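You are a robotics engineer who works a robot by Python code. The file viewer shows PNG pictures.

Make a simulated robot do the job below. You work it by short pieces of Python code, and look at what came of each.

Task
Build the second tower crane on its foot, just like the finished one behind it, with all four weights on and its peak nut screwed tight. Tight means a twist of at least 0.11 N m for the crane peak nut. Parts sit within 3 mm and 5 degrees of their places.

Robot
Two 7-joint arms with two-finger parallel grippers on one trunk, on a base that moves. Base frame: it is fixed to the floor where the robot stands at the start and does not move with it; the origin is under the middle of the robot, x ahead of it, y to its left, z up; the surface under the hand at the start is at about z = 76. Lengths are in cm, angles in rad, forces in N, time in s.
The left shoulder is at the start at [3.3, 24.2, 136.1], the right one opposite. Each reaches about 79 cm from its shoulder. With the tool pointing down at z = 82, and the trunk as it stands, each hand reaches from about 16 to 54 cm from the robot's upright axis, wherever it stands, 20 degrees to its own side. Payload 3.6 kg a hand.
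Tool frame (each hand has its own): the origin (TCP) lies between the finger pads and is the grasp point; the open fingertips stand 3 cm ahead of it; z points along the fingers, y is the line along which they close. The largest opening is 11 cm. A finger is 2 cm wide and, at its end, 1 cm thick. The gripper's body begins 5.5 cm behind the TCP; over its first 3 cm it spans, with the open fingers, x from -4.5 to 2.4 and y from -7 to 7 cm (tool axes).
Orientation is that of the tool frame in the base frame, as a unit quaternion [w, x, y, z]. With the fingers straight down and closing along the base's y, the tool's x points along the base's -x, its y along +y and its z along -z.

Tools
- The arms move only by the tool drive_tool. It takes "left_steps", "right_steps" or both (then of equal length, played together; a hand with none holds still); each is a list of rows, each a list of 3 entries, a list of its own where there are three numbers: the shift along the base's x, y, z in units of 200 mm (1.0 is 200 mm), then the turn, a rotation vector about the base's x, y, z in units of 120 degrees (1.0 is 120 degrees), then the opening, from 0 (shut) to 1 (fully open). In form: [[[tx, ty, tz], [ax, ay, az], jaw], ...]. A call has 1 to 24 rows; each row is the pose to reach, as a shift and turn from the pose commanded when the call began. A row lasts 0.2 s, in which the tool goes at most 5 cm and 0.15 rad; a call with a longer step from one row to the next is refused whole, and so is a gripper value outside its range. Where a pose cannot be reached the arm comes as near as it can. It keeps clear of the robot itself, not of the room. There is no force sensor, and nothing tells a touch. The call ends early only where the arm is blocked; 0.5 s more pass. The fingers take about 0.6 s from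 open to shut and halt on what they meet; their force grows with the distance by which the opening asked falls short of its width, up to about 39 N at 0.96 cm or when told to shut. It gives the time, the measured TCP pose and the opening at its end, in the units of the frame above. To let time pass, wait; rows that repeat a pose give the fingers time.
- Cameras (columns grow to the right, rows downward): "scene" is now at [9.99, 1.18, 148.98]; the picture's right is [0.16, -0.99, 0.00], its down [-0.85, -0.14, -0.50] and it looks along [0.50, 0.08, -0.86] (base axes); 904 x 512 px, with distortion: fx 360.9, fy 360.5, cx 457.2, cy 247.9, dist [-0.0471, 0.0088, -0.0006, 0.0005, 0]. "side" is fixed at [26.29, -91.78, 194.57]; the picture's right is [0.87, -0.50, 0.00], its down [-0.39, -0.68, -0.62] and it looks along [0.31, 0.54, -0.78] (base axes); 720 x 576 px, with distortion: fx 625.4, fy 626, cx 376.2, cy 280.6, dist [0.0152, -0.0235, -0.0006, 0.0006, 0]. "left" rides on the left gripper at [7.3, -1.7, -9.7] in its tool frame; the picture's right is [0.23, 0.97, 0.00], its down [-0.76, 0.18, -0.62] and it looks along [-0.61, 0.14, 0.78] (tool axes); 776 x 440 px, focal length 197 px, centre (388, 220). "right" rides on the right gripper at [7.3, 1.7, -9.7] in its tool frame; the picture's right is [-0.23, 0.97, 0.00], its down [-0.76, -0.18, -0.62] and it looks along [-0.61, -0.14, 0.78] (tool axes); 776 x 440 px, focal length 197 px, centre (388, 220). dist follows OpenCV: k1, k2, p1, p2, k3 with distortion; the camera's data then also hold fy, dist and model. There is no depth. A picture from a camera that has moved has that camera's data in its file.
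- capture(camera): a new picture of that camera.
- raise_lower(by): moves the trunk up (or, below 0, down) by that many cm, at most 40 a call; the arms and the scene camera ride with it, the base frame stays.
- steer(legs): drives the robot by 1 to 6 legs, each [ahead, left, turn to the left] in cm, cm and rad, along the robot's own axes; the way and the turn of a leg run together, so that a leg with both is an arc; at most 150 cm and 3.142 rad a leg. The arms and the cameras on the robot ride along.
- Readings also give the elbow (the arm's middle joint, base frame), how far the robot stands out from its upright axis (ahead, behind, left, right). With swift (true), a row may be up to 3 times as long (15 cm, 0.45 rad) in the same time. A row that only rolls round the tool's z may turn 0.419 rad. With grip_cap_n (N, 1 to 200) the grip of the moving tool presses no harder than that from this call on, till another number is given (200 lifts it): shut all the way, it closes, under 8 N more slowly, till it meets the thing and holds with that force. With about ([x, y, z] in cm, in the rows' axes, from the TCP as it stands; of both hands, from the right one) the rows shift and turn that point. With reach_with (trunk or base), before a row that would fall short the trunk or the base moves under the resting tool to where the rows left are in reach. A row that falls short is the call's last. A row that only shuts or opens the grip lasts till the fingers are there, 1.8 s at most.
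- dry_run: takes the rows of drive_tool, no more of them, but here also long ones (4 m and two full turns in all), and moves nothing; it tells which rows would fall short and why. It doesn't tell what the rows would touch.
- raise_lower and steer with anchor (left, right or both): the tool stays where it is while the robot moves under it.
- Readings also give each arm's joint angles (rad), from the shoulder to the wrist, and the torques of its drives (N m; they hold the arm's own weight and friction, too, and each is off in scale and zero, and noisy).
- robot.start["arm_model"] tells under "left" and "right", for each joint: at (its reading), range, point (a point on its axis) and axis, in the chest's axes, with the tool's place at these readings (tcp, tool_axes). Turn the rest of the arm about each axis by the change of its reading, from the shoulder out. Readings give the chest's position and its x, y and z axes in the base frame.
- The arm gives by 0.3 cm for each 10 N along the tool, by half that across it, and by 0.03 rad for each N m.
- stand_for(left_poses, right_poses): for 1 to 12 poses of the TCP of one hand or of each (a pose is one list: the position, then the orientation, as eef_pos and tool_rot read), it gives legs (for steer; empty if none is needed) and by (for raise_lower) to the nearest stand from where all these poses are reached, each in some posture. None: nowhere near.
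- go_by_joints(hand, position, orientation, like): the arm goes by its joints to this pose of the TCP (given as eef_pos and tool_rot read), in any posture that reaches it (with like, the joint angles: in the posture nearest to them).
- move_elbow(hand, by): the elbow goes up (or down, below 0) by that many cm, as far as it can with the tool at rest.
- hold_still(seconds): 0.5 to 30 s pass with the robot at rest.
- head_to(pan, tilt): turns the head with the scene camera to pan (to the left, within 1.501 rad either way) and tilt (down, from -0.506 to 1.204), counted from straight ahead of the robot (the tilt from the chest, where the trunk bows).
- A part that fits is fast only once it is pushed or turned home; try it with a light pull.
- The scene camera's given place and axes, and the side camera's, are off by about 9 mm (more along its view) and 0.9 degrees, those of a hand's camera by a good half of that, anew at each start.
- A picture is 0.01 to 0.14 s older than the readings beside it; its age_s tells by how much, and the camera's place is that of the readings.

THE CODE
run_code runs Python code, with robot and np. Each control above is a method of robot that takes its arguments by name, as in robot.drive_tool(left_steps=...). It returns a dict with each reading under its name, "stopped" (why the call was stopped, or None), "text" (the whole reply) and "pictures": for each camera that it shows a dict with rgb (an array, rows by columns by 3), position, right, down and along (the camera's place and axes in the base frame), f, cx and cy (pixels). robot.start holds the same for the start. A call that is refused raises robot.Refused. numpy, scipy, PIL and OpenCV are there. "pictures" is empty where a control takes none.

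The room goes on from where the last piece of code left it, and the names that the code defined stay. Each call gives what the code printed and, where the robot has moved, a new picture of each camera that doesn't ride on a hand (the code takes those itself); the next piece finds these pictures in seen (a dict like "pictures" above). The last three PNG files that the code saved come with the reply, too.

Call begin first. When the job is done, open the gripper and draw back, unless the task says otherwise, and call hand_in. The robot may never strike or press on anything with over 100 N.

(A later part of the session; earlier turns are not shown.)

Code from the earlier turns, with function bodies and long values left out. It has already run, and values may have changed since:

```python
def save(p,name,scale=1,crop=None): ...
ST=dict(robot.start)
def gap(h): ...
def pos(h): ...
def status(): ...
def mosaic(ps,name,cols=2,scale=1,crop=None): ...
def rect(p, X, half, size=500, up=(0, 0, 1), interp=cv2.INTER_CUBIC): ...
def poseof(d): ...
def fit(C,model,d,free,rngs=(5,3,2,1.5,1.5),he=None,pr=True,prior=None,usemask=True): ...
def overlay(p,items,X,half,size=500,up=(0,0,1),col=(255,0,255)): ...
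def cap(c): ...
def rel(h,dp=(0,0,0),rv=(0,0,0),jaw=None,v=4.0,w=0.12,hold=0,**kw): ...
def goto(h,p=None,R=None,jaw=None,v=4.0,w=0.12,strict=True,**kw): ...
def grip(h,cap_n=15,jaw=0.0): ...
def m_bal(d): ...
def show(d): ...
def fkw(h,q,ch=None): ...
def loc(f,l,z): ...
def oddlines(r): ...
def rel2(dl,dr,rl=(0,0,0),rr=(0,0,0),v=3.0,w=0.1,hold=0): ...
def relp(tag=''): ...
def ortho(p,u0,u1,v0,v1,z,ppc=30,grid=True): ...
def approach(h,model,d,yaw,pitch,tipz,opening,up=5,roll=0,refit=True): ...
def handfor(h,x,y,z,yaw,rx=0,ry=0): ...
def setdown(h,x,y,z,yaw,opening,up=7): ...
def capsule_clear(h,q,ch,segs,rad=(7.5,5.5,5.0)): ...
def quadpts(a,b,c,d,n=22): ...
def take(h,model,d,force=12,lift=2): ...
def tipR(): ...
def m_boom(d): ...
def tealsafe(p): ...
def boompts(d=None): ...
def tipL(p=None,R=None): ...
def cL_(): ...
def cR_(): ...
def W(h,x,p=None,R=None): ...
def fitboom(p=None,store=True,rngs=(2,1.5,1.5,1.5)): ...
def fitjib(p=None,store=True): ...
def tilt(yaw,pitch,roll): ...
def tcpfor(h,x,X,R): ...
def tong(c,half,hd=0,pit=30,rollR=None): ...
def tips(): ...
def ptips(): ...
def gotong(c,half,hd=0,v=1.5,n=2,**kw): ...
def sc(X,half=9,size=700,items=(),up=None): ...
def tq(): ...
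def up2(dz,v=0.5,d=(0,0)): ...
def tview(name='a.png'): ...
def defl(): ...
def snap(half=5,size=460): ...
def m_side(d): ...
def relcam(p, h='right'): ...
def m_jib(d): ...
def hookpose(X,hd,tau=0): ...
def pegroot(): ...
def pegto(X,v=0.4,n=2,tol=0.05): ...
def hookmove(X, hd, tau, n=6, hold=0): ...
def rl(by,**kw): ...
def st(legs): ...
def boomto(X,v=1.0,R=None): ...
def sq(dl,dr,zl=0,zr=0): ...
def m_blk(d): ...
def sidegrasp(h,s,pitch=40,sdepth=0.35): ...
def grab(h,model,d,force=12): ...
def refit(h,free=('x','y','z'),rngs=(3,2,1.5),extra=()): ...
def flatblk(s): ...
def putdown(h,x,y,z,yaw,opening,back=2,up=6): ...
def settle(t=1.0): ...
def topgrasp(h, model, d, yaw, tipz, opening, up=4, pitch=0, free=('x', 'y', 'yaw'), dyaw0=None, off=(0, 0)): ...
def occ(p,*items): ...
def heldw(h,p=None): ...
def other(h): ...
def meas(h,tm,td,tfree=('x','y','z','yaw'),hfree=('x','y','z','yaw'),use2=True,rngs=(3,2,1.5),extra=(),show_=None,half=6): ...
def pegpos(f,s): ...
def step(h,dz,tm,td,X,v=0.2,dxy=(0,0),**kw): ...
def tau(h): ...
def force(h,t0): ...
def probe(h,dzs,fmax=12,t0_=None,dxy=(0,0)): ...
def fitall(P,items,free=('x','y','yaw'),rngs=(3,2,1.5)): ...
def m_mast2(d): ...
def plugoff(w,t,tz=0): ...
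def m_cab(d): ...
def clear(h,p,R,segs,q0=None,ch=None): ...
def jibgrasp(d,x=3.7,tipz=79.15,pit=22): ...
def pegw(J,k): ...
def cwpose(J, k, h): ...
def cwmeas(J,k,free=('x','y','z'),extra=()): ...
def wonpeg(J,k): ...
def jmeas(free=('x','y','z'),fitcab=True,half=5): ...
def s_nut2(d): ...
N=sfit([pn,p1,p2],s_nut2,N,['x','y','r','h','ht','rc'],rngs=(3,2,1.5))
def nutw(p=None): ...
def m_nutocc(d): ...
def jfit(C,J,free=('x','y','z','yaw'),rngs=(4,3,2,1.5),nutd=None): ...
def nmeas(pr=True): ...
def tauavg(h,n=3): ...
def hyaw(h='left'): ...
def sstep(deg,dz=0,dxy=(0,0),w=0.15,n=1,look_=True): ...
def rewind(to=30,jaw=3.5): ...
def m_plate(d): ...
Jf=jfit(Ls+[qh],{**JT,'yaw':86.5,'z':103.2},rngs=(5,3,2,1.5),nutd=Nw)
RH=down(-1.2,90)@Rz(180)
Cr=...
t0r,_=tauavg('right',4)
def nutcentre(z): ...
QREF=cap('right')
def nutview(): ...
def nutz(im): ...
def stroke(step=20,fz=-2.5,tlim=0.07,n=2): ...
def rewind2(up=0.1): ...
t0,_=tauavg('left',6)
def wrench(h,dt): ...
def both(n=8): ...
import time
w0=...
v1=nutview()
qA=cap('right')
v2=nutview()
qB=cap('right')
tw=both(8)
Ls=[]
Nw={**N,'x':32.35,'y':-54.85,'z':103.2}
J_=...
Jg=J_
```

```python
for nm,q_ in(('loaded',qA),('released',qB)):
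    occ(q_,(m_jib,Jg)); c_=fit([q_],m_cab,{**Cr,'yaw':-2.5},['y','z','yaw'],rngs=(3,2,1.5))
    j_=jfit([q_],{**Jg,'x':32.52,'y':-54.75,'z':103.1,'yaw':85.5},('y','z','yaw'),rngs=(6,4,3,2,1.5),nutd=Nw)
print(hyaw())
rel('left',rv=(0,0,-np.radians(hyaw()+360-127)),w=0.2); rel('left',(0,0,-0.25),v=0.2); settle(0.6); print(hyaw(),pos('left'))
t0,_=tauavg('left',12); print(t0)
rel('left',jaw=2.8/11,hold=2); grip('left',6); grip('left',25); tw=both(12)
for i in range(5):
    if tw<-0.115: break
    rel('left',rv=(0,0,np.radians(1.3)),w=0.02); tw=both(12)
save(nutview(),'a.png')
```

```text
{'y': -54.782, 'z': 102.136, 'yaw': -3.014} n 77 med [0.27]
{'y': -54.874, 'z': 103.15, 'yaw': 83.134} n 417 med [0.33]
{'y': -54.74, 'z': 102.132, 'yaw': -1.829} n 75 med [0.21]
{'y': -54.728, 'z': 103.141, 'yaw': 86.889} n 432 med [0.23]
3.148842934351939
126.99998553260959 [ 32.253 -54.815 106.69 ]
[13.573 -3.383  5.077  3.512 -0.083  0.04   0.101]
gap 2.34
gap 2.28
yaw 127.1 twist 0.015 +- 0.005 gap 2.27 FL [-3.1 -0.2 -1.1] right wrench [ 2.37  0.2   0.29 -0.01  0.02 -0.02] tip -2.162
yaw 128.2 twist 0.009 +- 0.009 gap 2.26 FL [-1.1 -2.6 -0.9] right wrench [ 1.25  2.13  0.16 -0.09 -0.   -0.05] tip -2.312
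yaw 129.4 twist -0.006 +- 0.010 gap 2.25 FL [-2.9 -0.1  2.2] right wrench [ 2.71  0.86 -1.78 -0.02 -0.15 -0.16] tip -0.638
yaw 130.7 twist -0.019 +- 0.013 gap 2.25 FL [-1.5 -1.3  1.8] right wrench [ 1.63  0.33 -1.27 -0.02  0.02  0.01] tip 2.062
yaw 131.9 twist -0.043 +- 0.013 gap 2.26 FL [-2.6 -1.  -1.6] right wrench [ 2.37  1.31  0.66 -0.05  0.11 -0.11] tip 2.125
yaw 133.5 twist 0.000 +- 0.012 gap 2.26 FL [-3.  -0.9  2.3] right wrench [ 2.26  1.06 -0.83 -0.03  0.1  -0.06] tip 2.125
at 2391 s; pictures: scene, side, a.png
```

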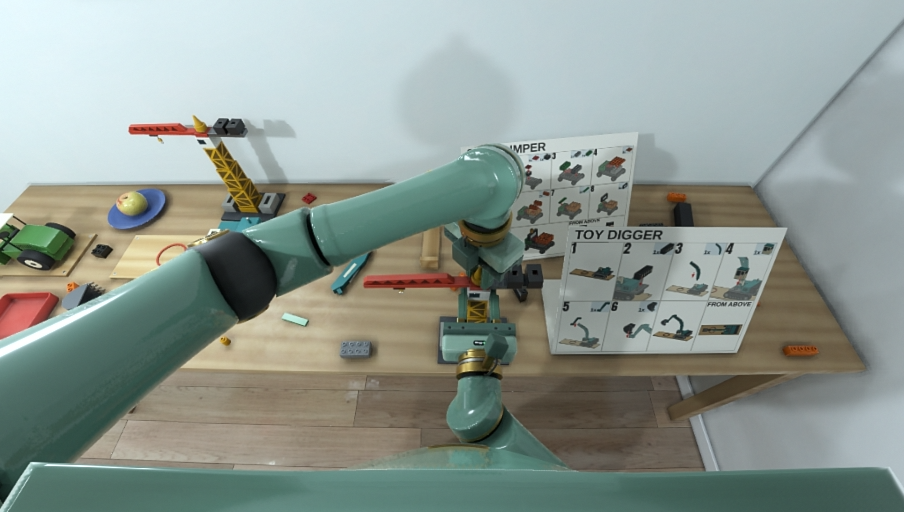

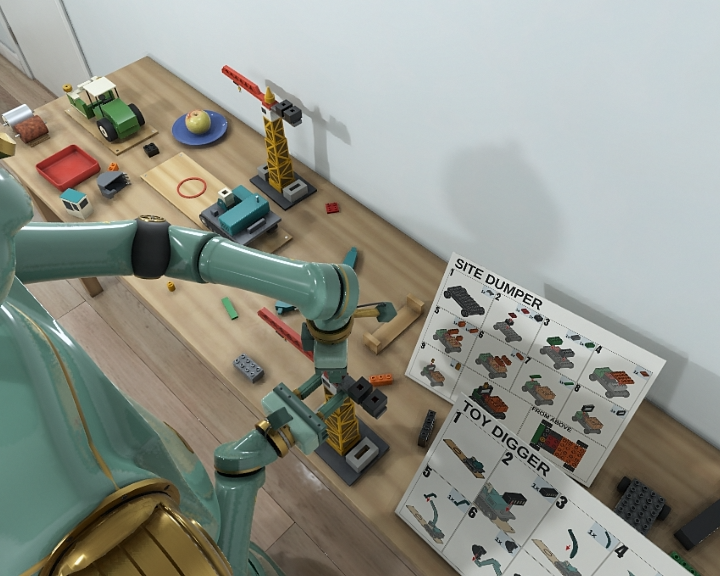

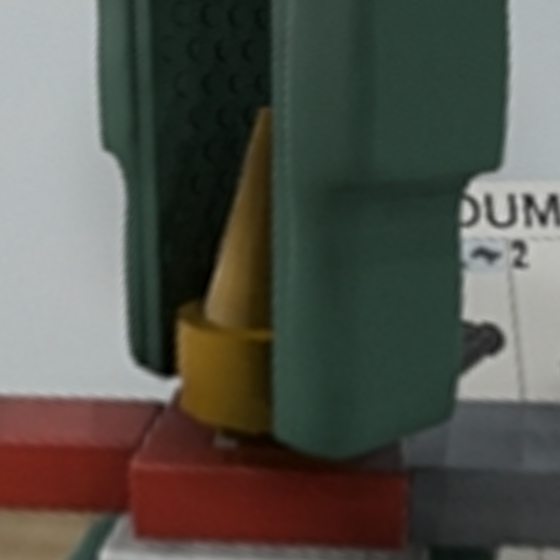

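```python
def jyaw(y0):
    q_=cap('right'); j_=jfit([q_],{**Jg,'x':32.52,'y':-54.75,'z':103.14,'yaw':y0},('y','z','yaw'),rngs=(6,4,3,2,1.5),nutd=Nw)
    occ(q_,(m_jib,j_)); c_=fit([q_],m_cab,{**Cr,'z':102.13,'yaw':-1.5},['y','z','yaw'],rngs=(3,2,1.5)); return j_['yaw']
jy=jyaw(90)
for i in range(4):
    if tw<-0.115: break
    rel('left',rv=(0,0,np.radians(1.3)),w=0.02); tw=both(12); jy=jyaw(jy+0.7)
save(nutview(),'a.png')
```

```text
{'y': -54.776, 'z': 103.018, 'yaw': 90.315} n 440 med [0.33]
{'y': -54.773, 'z': 102.009, 'yaw': -1.315} n 75 med [0.39]
yaw 134.8 twist -0.045 +- 0.009 gap 2.26 FL [-0.6 -1.1  1.9] right wrench [ 1.39  0.66 -1.85 -0.03 -0.09 -0.16] tip 2.125
{'y': -54.727, 'z': 103.022, 'yaw': 91.188} n 452 med [0.36]
{'y': -54.663, 'z': 102.014, 'yaw': -1.262} n 79 med [0.32]
yaw 135.8 twist -0.106 +- 0.007 gap 2.26 FL [ 0.2 -0.5  2.3] right wrench [ 0.54  0.13 -1.82 -0.03 -0.07 -0.14] tip 2.112
{'y': -54.729, 'z': 103.036, 'yaw': 91.651} n 454 med [0.33]
{'y': -54.727, 'z': 102.028, 'yaw': -1.084} n 75 med [0.29]
yaw 137.3 twist -0.191 +- 0.008 gap 2.25 FL [-1.  -0.6  1.5] right wrench [ 1.5  -0.12 -1.6  -0.   -0.03 -0.15] tip 2.125
{'y': -54.778, 'z': 103.002, 'yaw': 92.148} n 445 med [0.43]
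{'y': -54.766, 'z': 101.998, 'yaw': -1.213} n 74 med [0.37]
at 2411 s; pictures: scene, side, a.png
```

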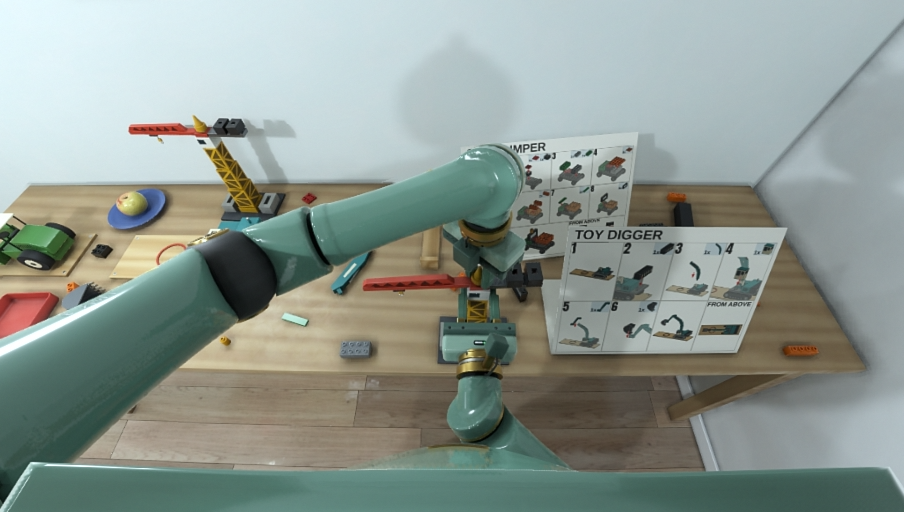

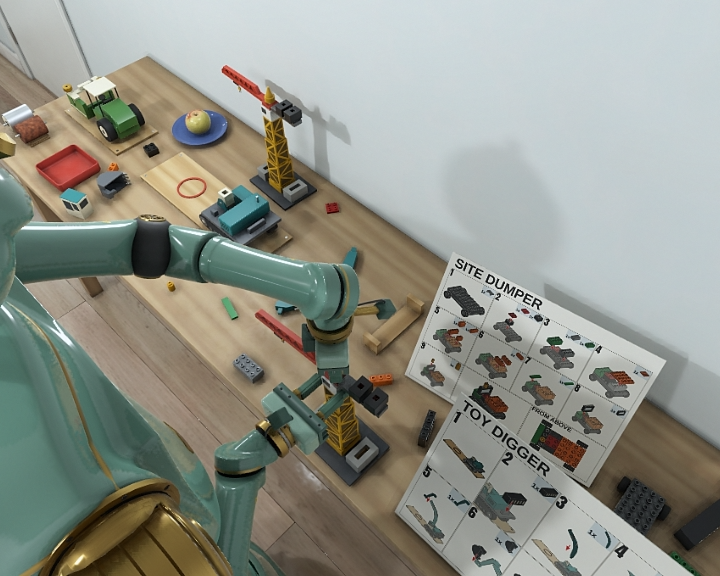

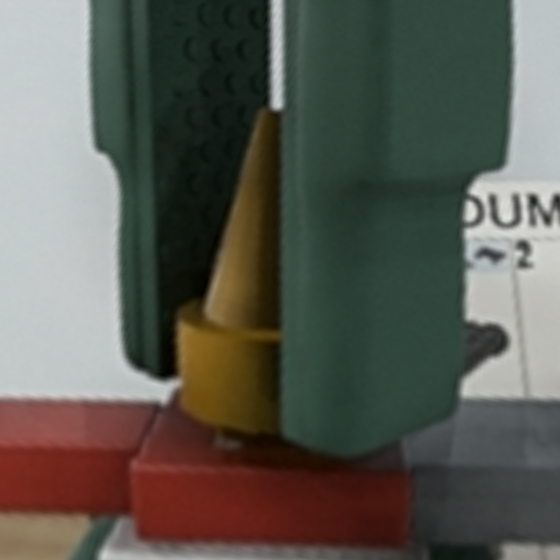

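```python
rel('left',rv=(0,0,-np.radians(5.5)),w=0.03); tw=both(8); jy=jyaw(89)
def hubview():
    q=cap('right')
    for k in('position','right','down','along'): q[k]=QREF[k]
    return rect(q,(32.5,-54.78,102.6),4.2,560)['rgb']
ims=[hubview()]
for dz in(0.12,0.12,0.12):
    rel('left',(0,0,dz),v=0.08); tw=both(4); ims.append(hubview()); F=force('left',t0)
    if F[2]>5: break
mosaic(ims,'a.png',cols=2)
```

```text
yaw 131.9 twist -0.002 +- 0.017 gap 2.25 FL [-2.6 -1.4  2.6] right wrench [ 1.76  1.87 -1.39 -0.08 -0.17 -0.04] tip 2.1
{'y': -54.884, 'z': 102.98, 'yaw': 87.629} n 442 med [0.31]
{'y': -54.765, 'z': 101.966, 'yaw': -1.929} n 78 med [0.32]
yaw 131.9 twist -0.030 +- 0.019 gap 2.25 FL [-0.6 -1.   2.3] right wrench [ 0.59  0.57 -0.74 -0.12  0.14  0.04] tip 2.112
yaw 131.9 twist 0.009 +- 0.021 gap 2.25 FL [-1.2  0.1  4.3] right wrench [ 1.07  0.84 -3.3  -0.13  0.02 -0.15] tip 2.112
yaw 132.0 twist -0.013 +- 0.026 gap 2.25 FL [-3.2 -1.2  7.6] right wrench [ 1.89  1.87 -5.57 -0.09 -0.18 -0.1 ] tip 2.1
at 2424 s; pictures: scene, side, a.png
```

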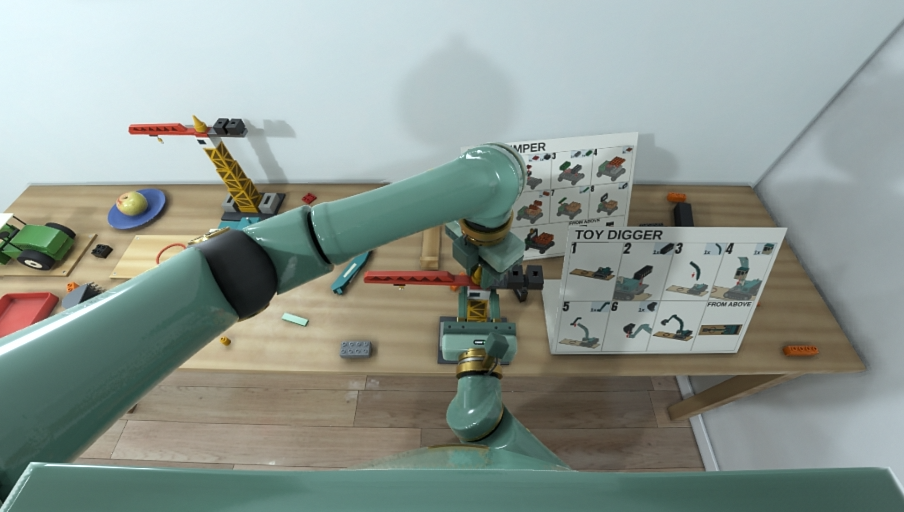

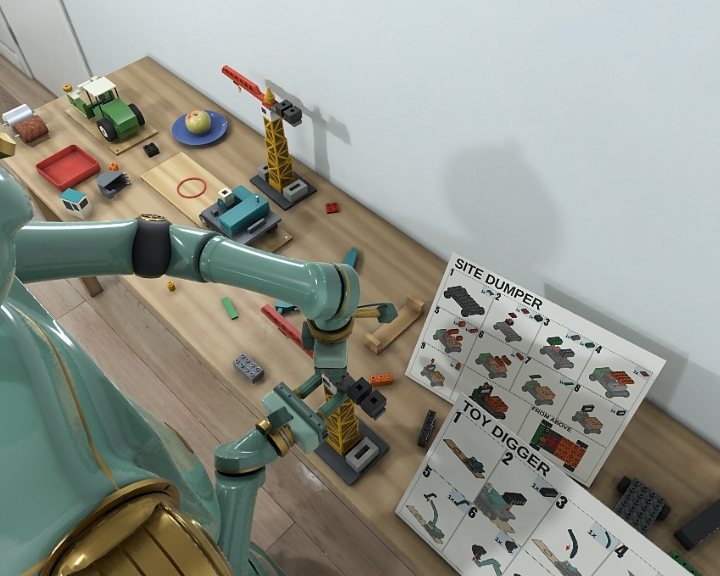

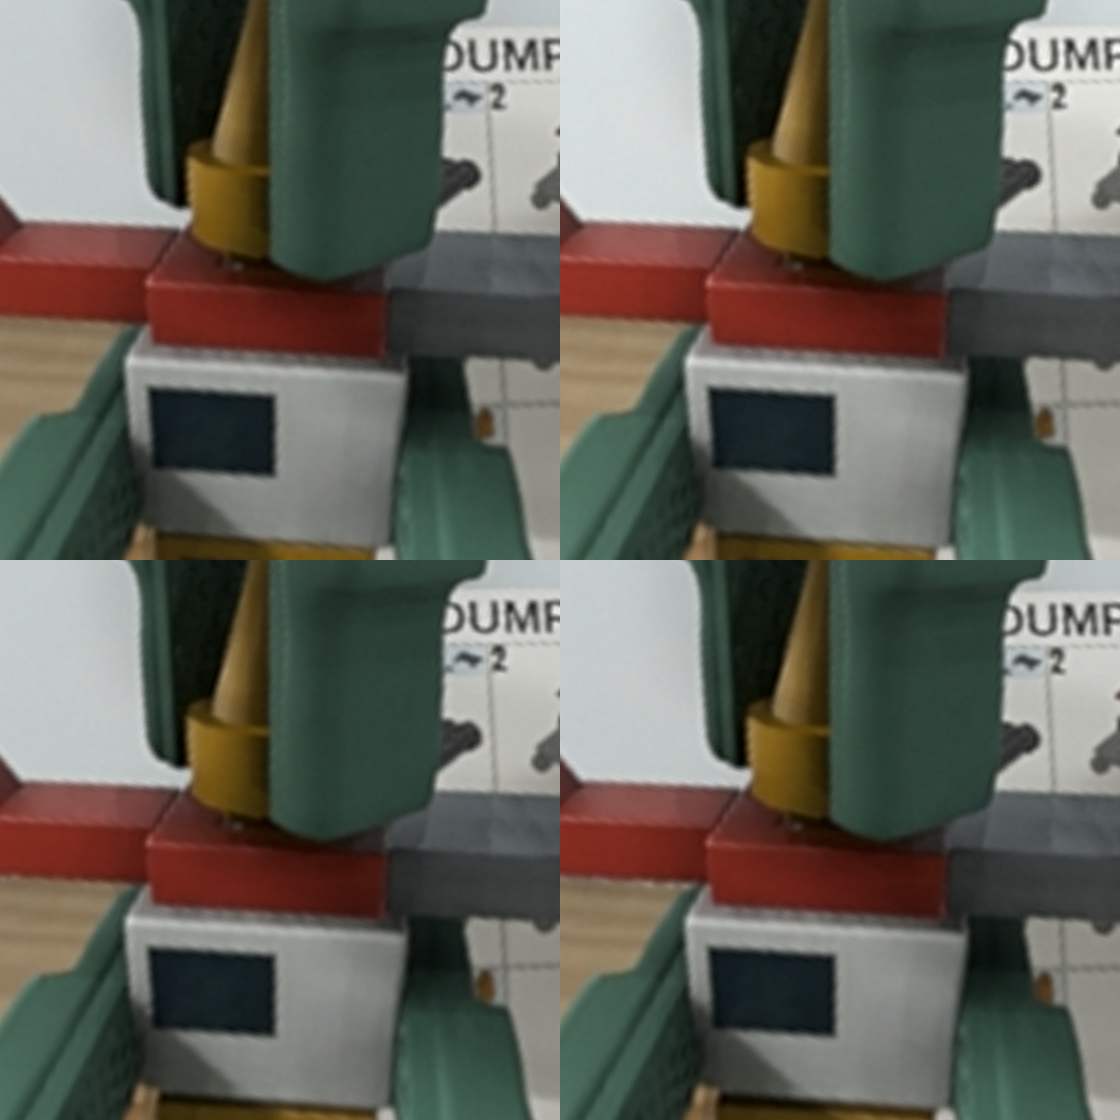

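```python
rel('left',(0,0,-0.45),v=0.12); tw=both(3)
data={1:[],-1:[]}
rel('left',rv=(0,0,-np.radians(0.7)),w=0.03)
for i in range(10):
    for s in(1,-1):
        rel('left',rv=(0,0,s*np.radians(3.0)),w=0.1); a=[tau('left')[6]]; tt=[ST['time_s']]
        settle(0.5); a.append(tau('left')[6]); data[s].append(a)
        if i==9: print(s,hyaw()); jyaw(89)
for s in(1,-1): print(s,0.1-np.mean(data[s],0),np.std(data[s],0)/np.sqrt(10))
print(force('left',t0),gap('left'))
```

```text
yaw 131.9 twist -0.011 +- 0.014 gap 2.25 FL [-2.1 -0.6  0.7] right wrench [ 2.9   1.31 -0.69 -0.11 -0.07 -0.18] tip 2.1
1 134.2887134535896
{'y': -54.826, 'z': 103.061, 'yaw': 90.004} n 439 med [0.32]
{'y': -54.774, 'z': 102.053, 'yaw': -1.37} n 77 med [0.31]
-1 131.3138875331841
{'y': -54.88, 'z': 103.084, 'yaw': 86.869} n 452 med [0.26]
{'y': -54.803, 'z': 102.071, 'yaw': -1.936} n 76 med [0.24]
1 [-0.026 -0.   ] [0.007 0.009]
-1 [0.032 0.042] [0.009 0.006]
[-1.2 -2.3 -1.4] 2.25
at 2447 s; pictures: scene, side
```

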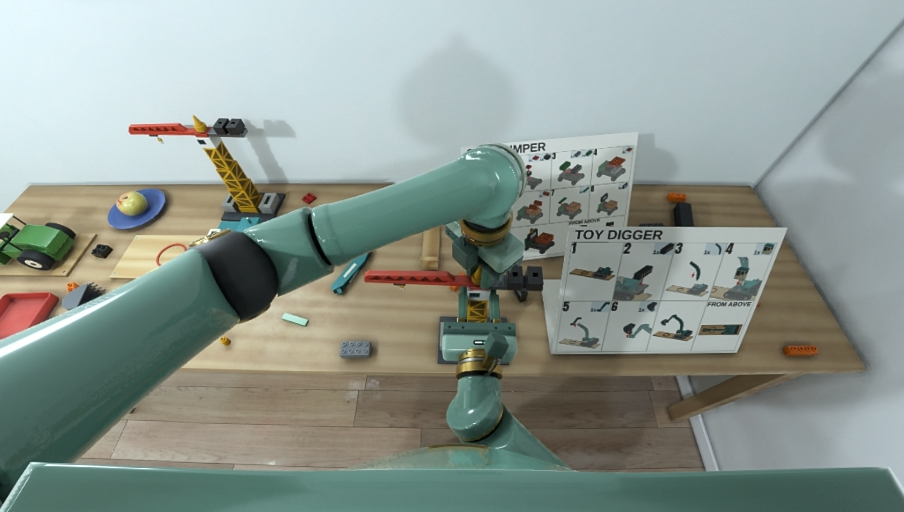

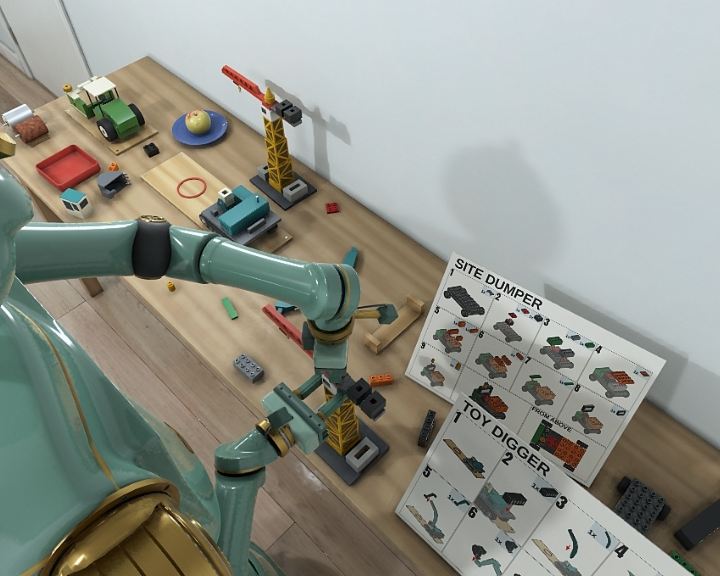

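```python
def quick(n=5,jy0=None):
    a=[tau('left')[6]]
    for i in range(n-1): settle(0.5); a.append(tau('left')[6])
    tw=0.1-np.mean(a); s=''
    if jy0 is not None:
        q_=cap('right'); occ(q_,*[(m_bal,wonpeg({**Jg,'yaw':jy0},k)) for k in('c1','c2')],(m_nutocc,Nw))
        j_=fit([q_],m_jib,{**Jg,'x':32.52,'y':-54.78,'z':103.07,'yaw':jy0},['y','z','yaw'],rngs=(7,4,3,2,1.5),pr=False); JY[0]=j_['yaw']; s='jib %.1f z %.2f'%(j_['yaw'],j_['z'])
    print('yaw %.1f twist %.3f (first %.2f) gap %.2f'%(hyaw(),tw,0.1-a[0],gap('left')),'F',force('left',t0),s); return tw
JY=[90.0]
rel('left',rv=(0,0,np.radians(5)),w=0.03); tw=quick(5,91.5)
for i in range(14):
    rel('left',rv=(0,0,np.radians(1.5 if tw<-0.1 else 4)),w=0.03); tw=quick(5,JY[0])
    if tw<-0.45: break
```

```text
yaw 135.9 twist -0.074 (first -0.08) gap 2.25 F [-1.1 -1.1 -2.3] jib 91.4 z 103.07
yaw 139.8 twist -0.274 (first -0.31) gap 2.24 F [ 0.4 -2.3  0.2] jib 92.6 z 103.12
yaw 141.1 twist -0.330 (first -0.35) gap 2.24 F [-1.6 -1.3 -0.9] jib 93.3 z 103.07
yaw 142.5 twist -0.342 (first -0.28) gap 2.24 F [-1.8 -1.3 -1.6] jib 93.1 z 103.06
yaw 143.9 twist -0.408 (first -0.43) gap 2.24 F [-0.2 -1.1 -1.9] jib 93.7 z 103.19
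yaw 145.4 twist -0.438 (first -0.47) gap 2.25 F [-0.8 -2.8 -2.1] jib 93.7 z 103.06
yaw 146.8 twist -0.486 (first -0.50) gap 2.25 F [-2.  -1.3 -1.6] jib 94.2 z 103.05
at 2466 s; pictures: scene, side
```

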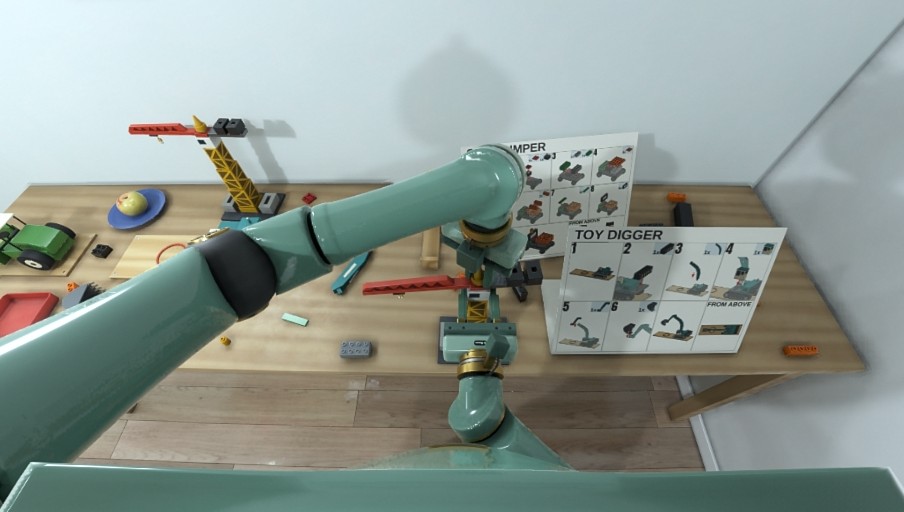

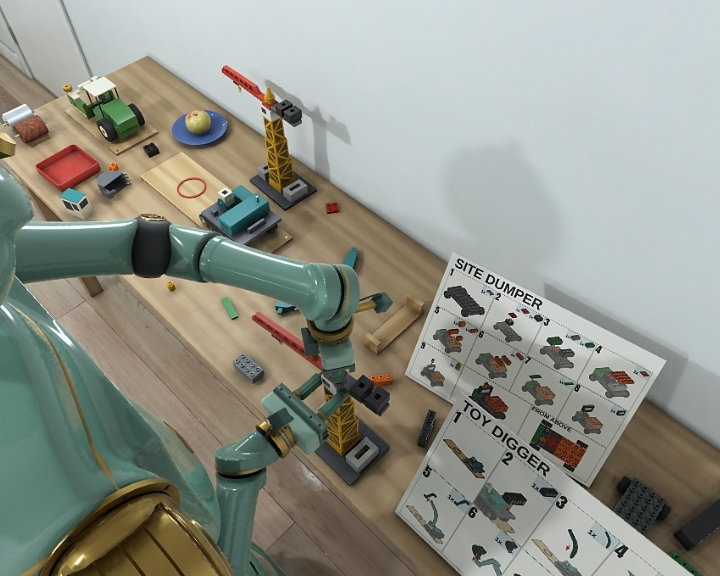

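```python
for d_ in(4,4,3,2):
    rel('left',rv=(0,0,-np.radians(d_)),w=0.03); tw=quick(6,JY[0]-1)
print('offset hand-jib',hyaw()-JY[0])
rel('left',rv=(0,0,-np.radians(2)),w=0.03); tw=quick(6,JY[0]-1); print('offset hand-jib',hyaw()-JY[0])
save(hubview(),'a.png')
```

```text
yaw 143.4 twist -0.258 (first -0.19) gap 2.25 F [-1.  -2.7 -2. ] jib 93.0 z 103.08
yaw 139.7 twist -0.012 (first 0.04) gap 2.25 F [-2.4 -1.5 -1.3] jib 91.8 z 103.04
yaw 137.0 twist -0.007 (first 0.02) gap 2.25 F [-3.8  0.6 -0.8] jib 89.5 z 103.03
yaw 135.0 twist 0.005 (first 0.05) gap 2.25 F [-1.3 -1.2 -2.4] jib 87.3 z 103.05
offset hand-jib 47.650602810839786
yaw 133.1 twist 0.093 (first 0.15) gap 2.25 F [-1.6 -0.7 -3.3] jib 85.9 z 103.04
offset hand-jib 47.20981072476151
at 2482 s; pictures: scene, side, a.png
```

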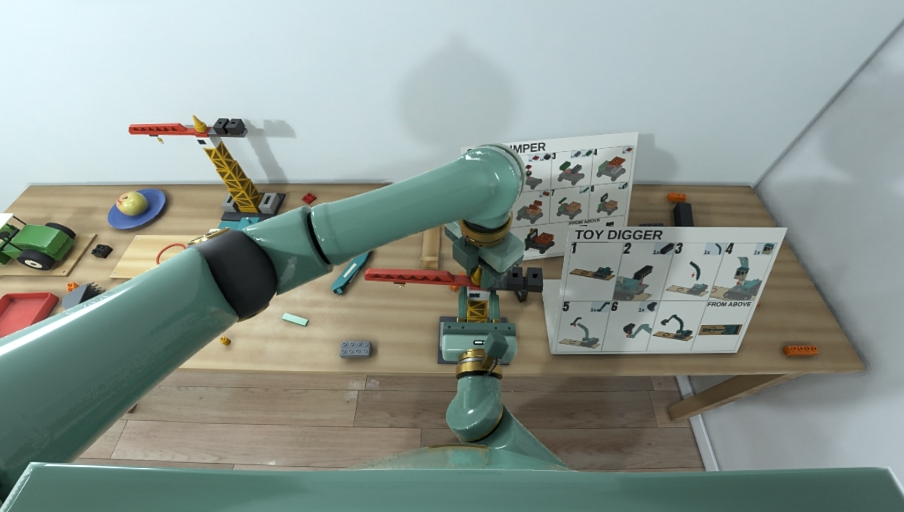

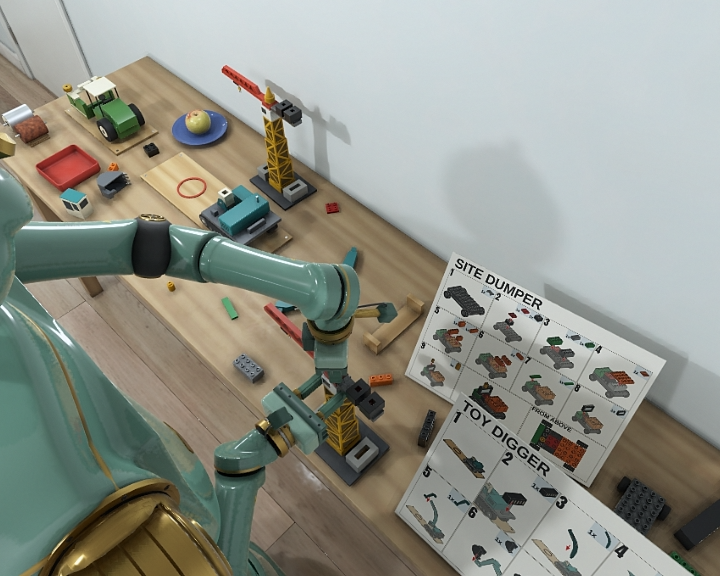

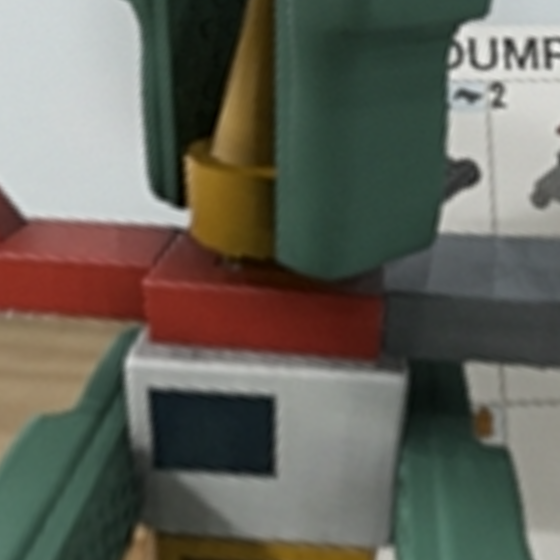

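```python
rel('left',rv=(0,0,np.radians(3.2)),w=0.03); tw=quick(3,88.5); ims=[hubview()]
rel('left',(0,0,0.5),v=0.12); tw=quick(3,88.5); ims.append(hubview())
for i in range(3):
    for s in(1,-1): rel('left',rv=(0,0,s*np.radians(2.6 if (i,s)!=(0,1) else 1.3)),w=0.05)
    tw=quick(3,88); print('   right',force('right',t0r))
ims.append(hubview())
rel('left',(0,0,-0.5),(0,0,np.radians(1.3)),v=0.12); tw=quick(3,88.5); ims.append(hubview())
mosaic(ims,'a.png')
```

```text
yaw 135.7 twist -0.067 (first -0.09) gap 2.25 F [-0.8 -1.2 -1.9] jib 88.2 z 103.05
yaw 135.9 twist -0.003 (first 0.00) gap 2.25 F [-3.5 -0.3  5.7] jib 88.2 z 103.26
yaw 134.9 twist 0.013 (first 0.00) gap 2.25 F [-4.1 -0.1  6.4] jib 87.3 z 103.27
   right [ 3.9  0.3 -5.6]
yaw 135.0 twist 0.007 (first 0.00) gap 2.25 F [-3.4 -0.1  7. ] jib 87.6 z 103.31
   right [ 2.8 -0.1 -5.6]
yaw 134.9 twist 0.030 (first 0.02) gap 2.25 F [-2.1 -2.   5.7] jib 87.4 z 103.35
   right [ 3.1  0.7 -5.9]
yaw 135.9 twist -0.033 (first -0.06) gap 2.25 F [-2.7 -0.4 -2.4] jib 88.5 z 103.02
at 2495 s; pictures: scene, side, a.png
```

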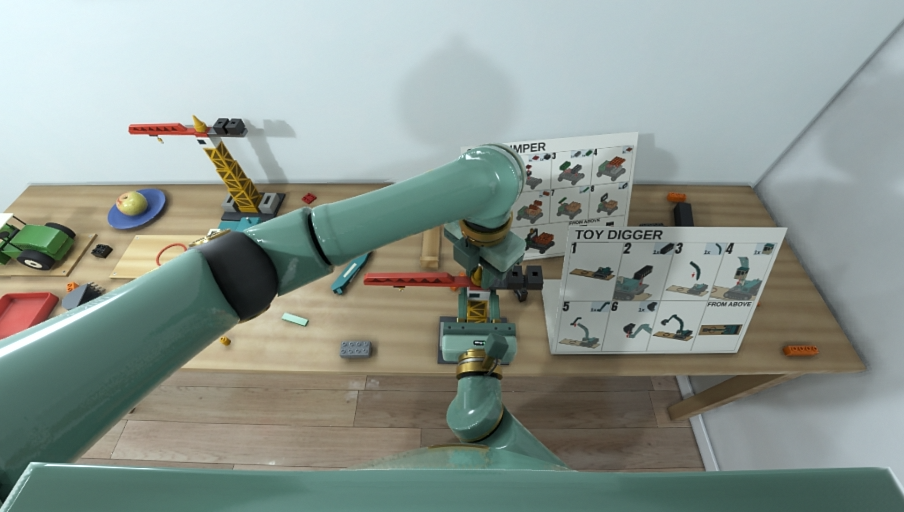

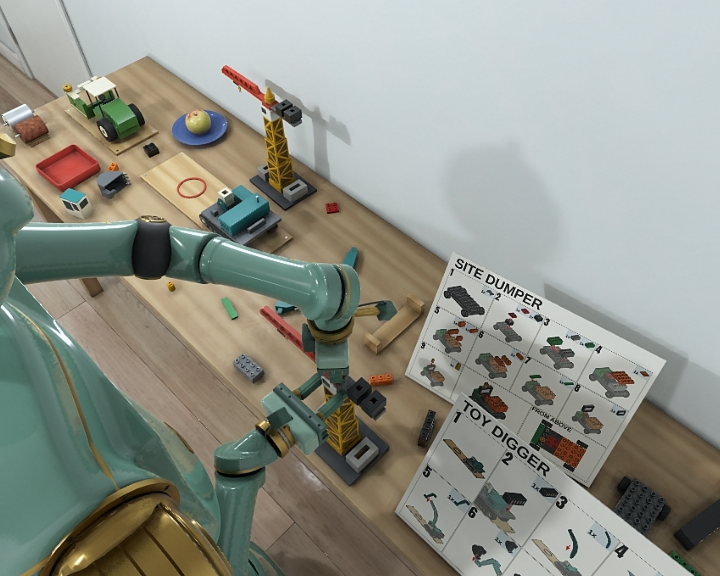

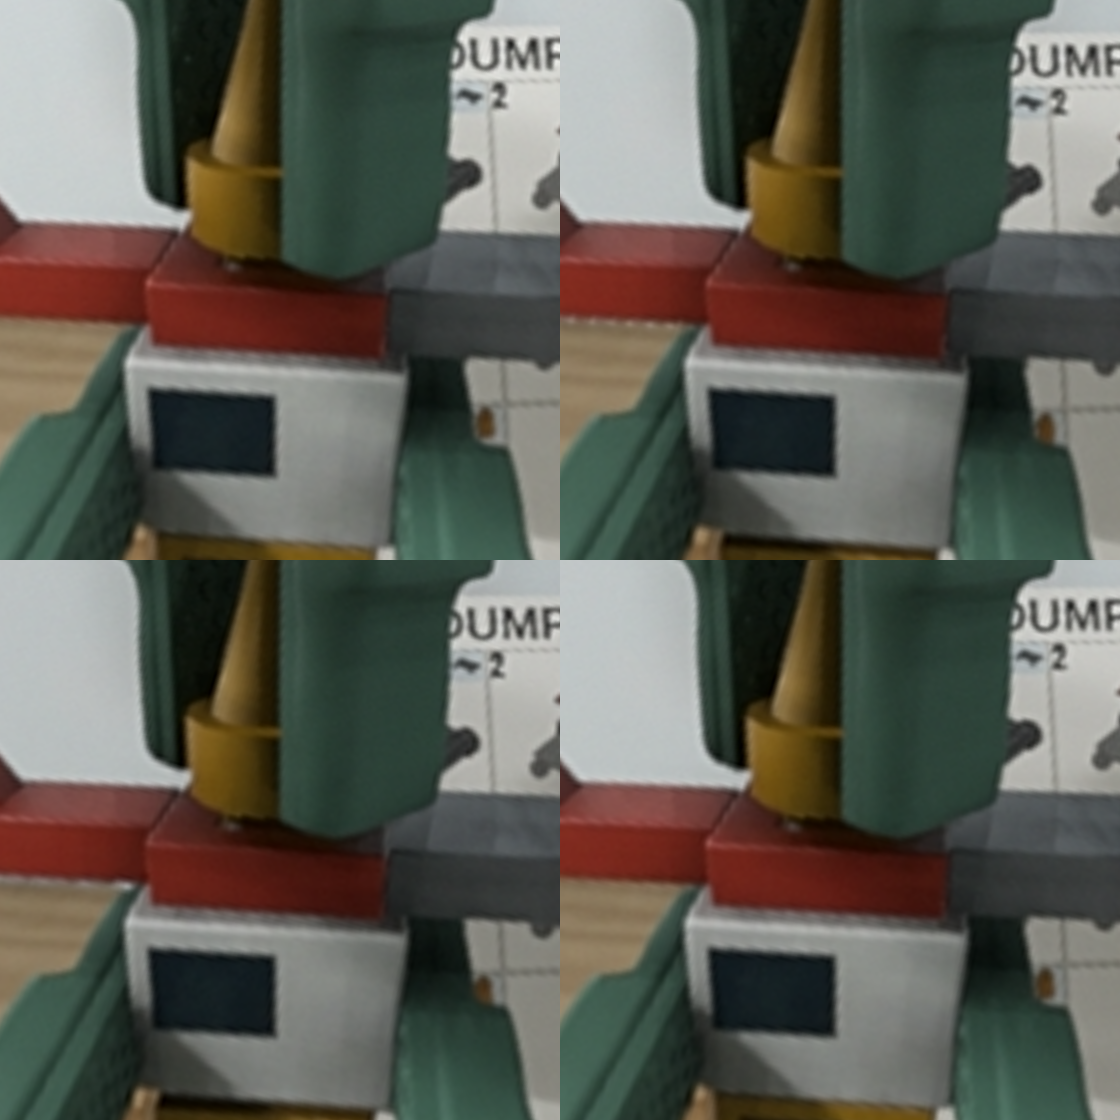

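```python
rel('left',rv=(0,0,np.radians(2.0)),w=0.03); tw=quick(3,90.5)
print(force('left',t0),force('right',t0r))
rel('right',jaw=5.8/11,hold=2); settle(0.6); tw=quick(3,90.5)
goto('right',(23.5,-54.9,100.1),RH,v=1.2)
goto('right',(23.5,-63.6,104.2),RH,v=1.5,jaw=0.0,grip_cap_n=10); settle(0.8); status()
q=cap('right'); Jt=jfit([q],{**Jg,'x':32.45,'y':-54.8,'z':103.1,'yaw':JY[0]},('x','y','z','yaw'),rngs=(6,4,3,2,1.5),nutd=Nw)
W2=fit([occ(q,(m_jib,Jt))],m_bal,wonpeg(Jt,'c2'),['x','y'],rngs=(3,2,1.5))
save(overlay(q,[(m_jib,Jt),(m_bal,W2)],(32.4,-59,103),10,1000),'a.png')
```

```text
yaw 137.7 twist -0.037 (first -0.04) gap 2.25 F [-2.9  0.4 -1.3] jib 90.4 z 103.04
[-2.9  0.4 -1.3] [ 1.8 -0.4  2.7]
yaw 137.7 twist -0.013 (first -0.04) gap 2.25 F [-0.6  0.4 -0.3] jib 90.5 z 103.00
t 2503.5 robot [ -7.723 -51.325  -0.442] chest [ -7.067 -51.4   141.5  ] travel [-52.9, 23.4]
left [ 32.416 -54.865 106.57 ] z [-0.001  0.003 -1.   ] y [-0.673 -0.74  -0.002] gap 2.25 elbow [ 20.663 -28.423 123.48 ] q [0.953, 0.051, -1.262, 1.435, 1.62, -2.112, -1.918]
right [ 23.26  -63.777 104.31 ] z [ 1.    -0.022 -0.004] y [-0.022 -1.    -0.001] gap 1.94 elbow [-14.904 -83.533 112.7  ] q [-0.375, 0.312, -0.744, 1.874, -1.532, -0.981, -1.054]
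{'x': 32.102, 'y': -54.86, 'z': 103.198, 'yaw': 90.466} n 246 med [0.27]
{'x': 32.316, 'y': -63.653} n 70 med [0.25]
at 2504 s; pictures: scene, side, a.png
```

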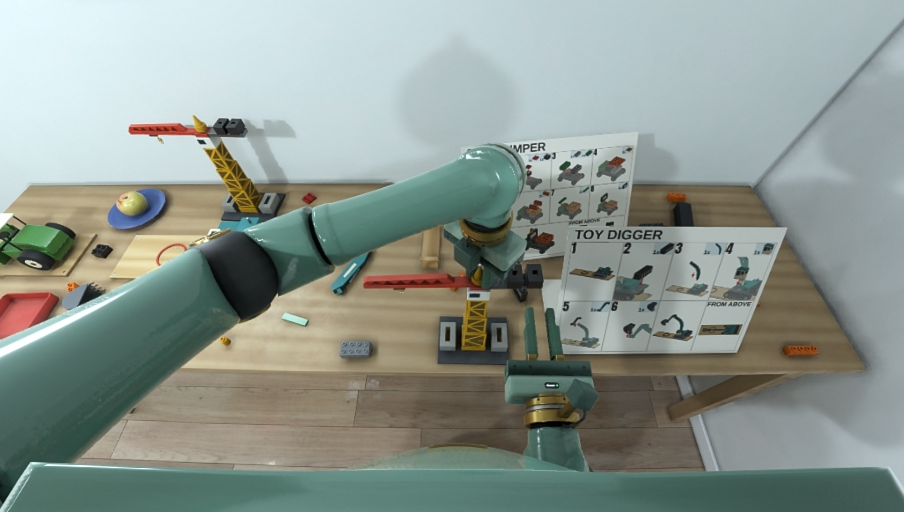

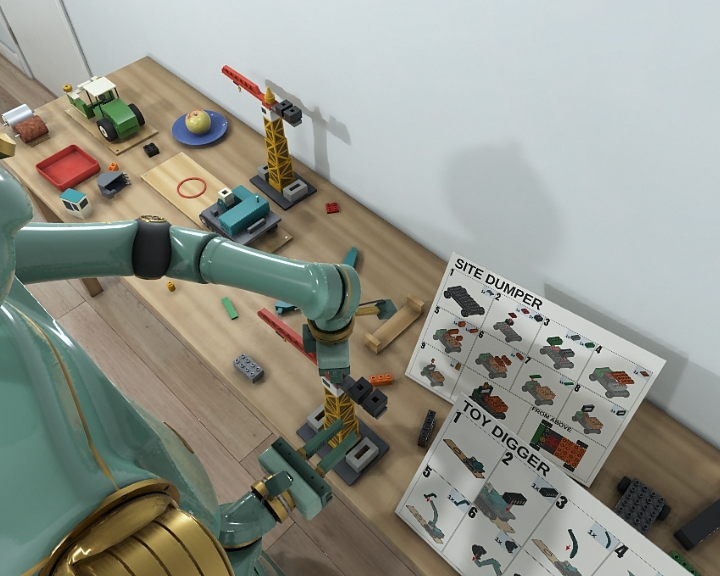

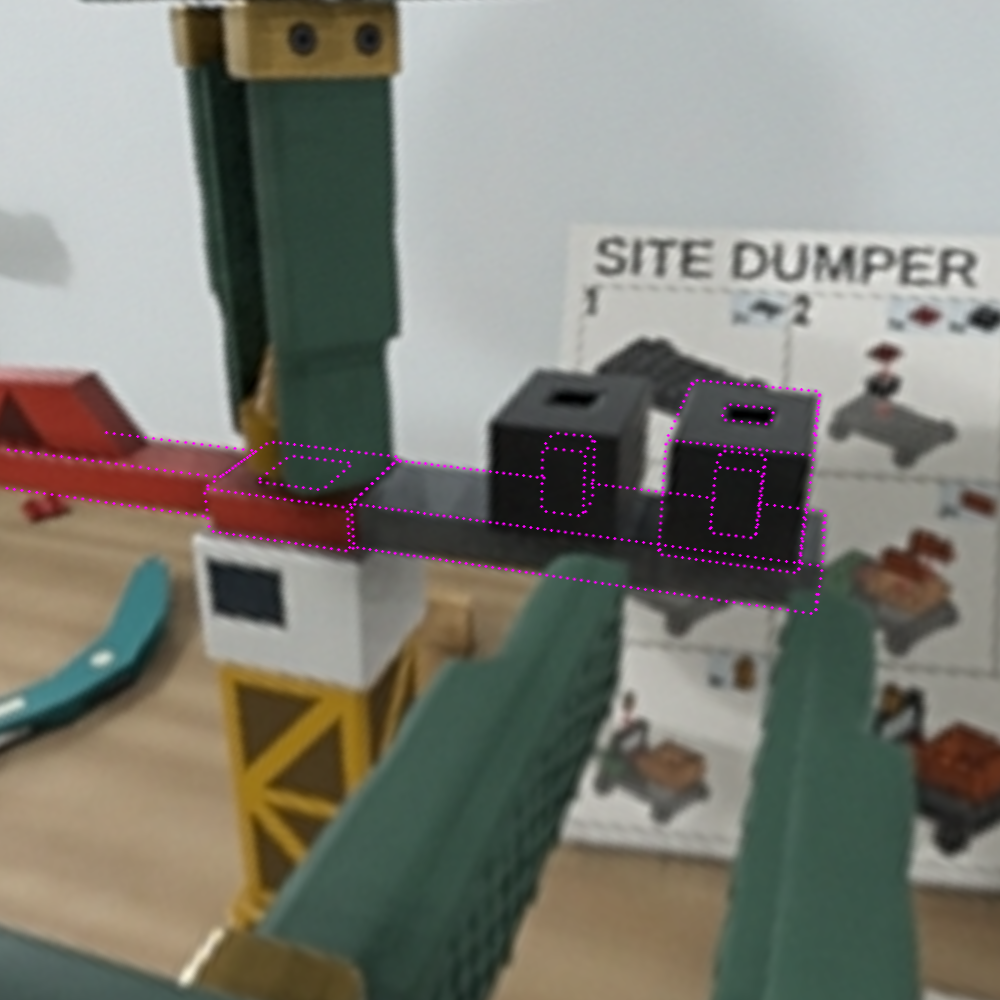

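```python
rel('right',jaw=0.0,hold=3); rel('left',rv=(0,0,-np.radians(3.0)),w=0.03); settle(0.6)
goto('right',(26.8,-63.2,101.8),RH,v=1); settle(0.6); print(gap('right'),pos('right'))
def jfit2(y0):
    q=cap('right'); J_={**Jt,'yaw':y0}; occ(q,*[(m_bal,wonpeg(J_,k)) for k in('c1','c2')],(m_nutocc,Nw))
    J_=fit([q],m_jib,J_,['x','z','yaw'],rngs=(5,3,2,1.5),pr=False)
    s=cap('scene'); return J_,q,s
Jt,q,s=jfit2(87.4); show(Jt); print(pegw(Jt,'c2'))
t0r2,_=tauavg('right',4)
S0=s; ims=[overlay(q,[(m_jib,Jt)],(32.4,-59,103),10,600)]
for i in range(9):
    rel('right',(0.2 if i else 0.45,0,0),v=0.1); tw=quick(6); Jt,q,s=jfit2(Jt['yaw']); print('    right u %.2f jib x %.2f yaw %.1f'%(pos('right')[0],Jt['x'],Jt['yaw']),force('right',t0r2))
    if tw>0.13 or Jt['yaw']>93: break
ims.append(overlay(q,[(m_jib,Jt)],(32.4,-59,103),10,600))
mosaic(ims+[rect(x,(32.4,-52,103),16,600,up=(1,0,0.01))['rgb'] for x in(S0,s)],'a.png')
```

```text
0.01 [ 26.834 -63.134 101.95 ]
{'x': 32.253, 'y': -54.86, 'z': 103.159, 'yaw': 88.049, 'rx': 0.023, 'ry': -0.113}
[ 31.954 -63.624 103.155]
yaw 135.2 twist 0.015 (first -0.01) gap 2.25 F [-0.1 -0.5 -1.2] 
    right u 27.35 jib x 32.36 yaw 88.1 [ 1. -0. -0.]
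yaw 135.2 twist -0.000 (first -0.04) gap 2.25 F [-0.1 -0.3 -0.8] 
    right u 27.48 jib x 32.30 yaw 88.0 [ 0.8 -0.3 -0.2]
yaw 135.2 twist -0.010 (first -0.05) gap 2.25 F [-0.4  0.1 -0.6] 
    right u 27.71 jib x 32.38 yaw 88.1 [ 0.2 -0.2  0.2]
yaw 135.2 twist 0.043 (first 0.01) gap 2.25 F [-0.7 -0.4 -1. ] 
    right u 27.90 jib x 32.43 yaw 88.1 [ 1.9  0.1 -0.2]
yaw 135.2 twist 0.192 (first 0.21) gap 2.25 F [-2.8  0.3  0.3] 
    right u 28.01 jib x 32.34 yaw 89.2 [ 3.1 -0.3 -0.9]
at 2527 s; pictures: scene, side, a.png
```

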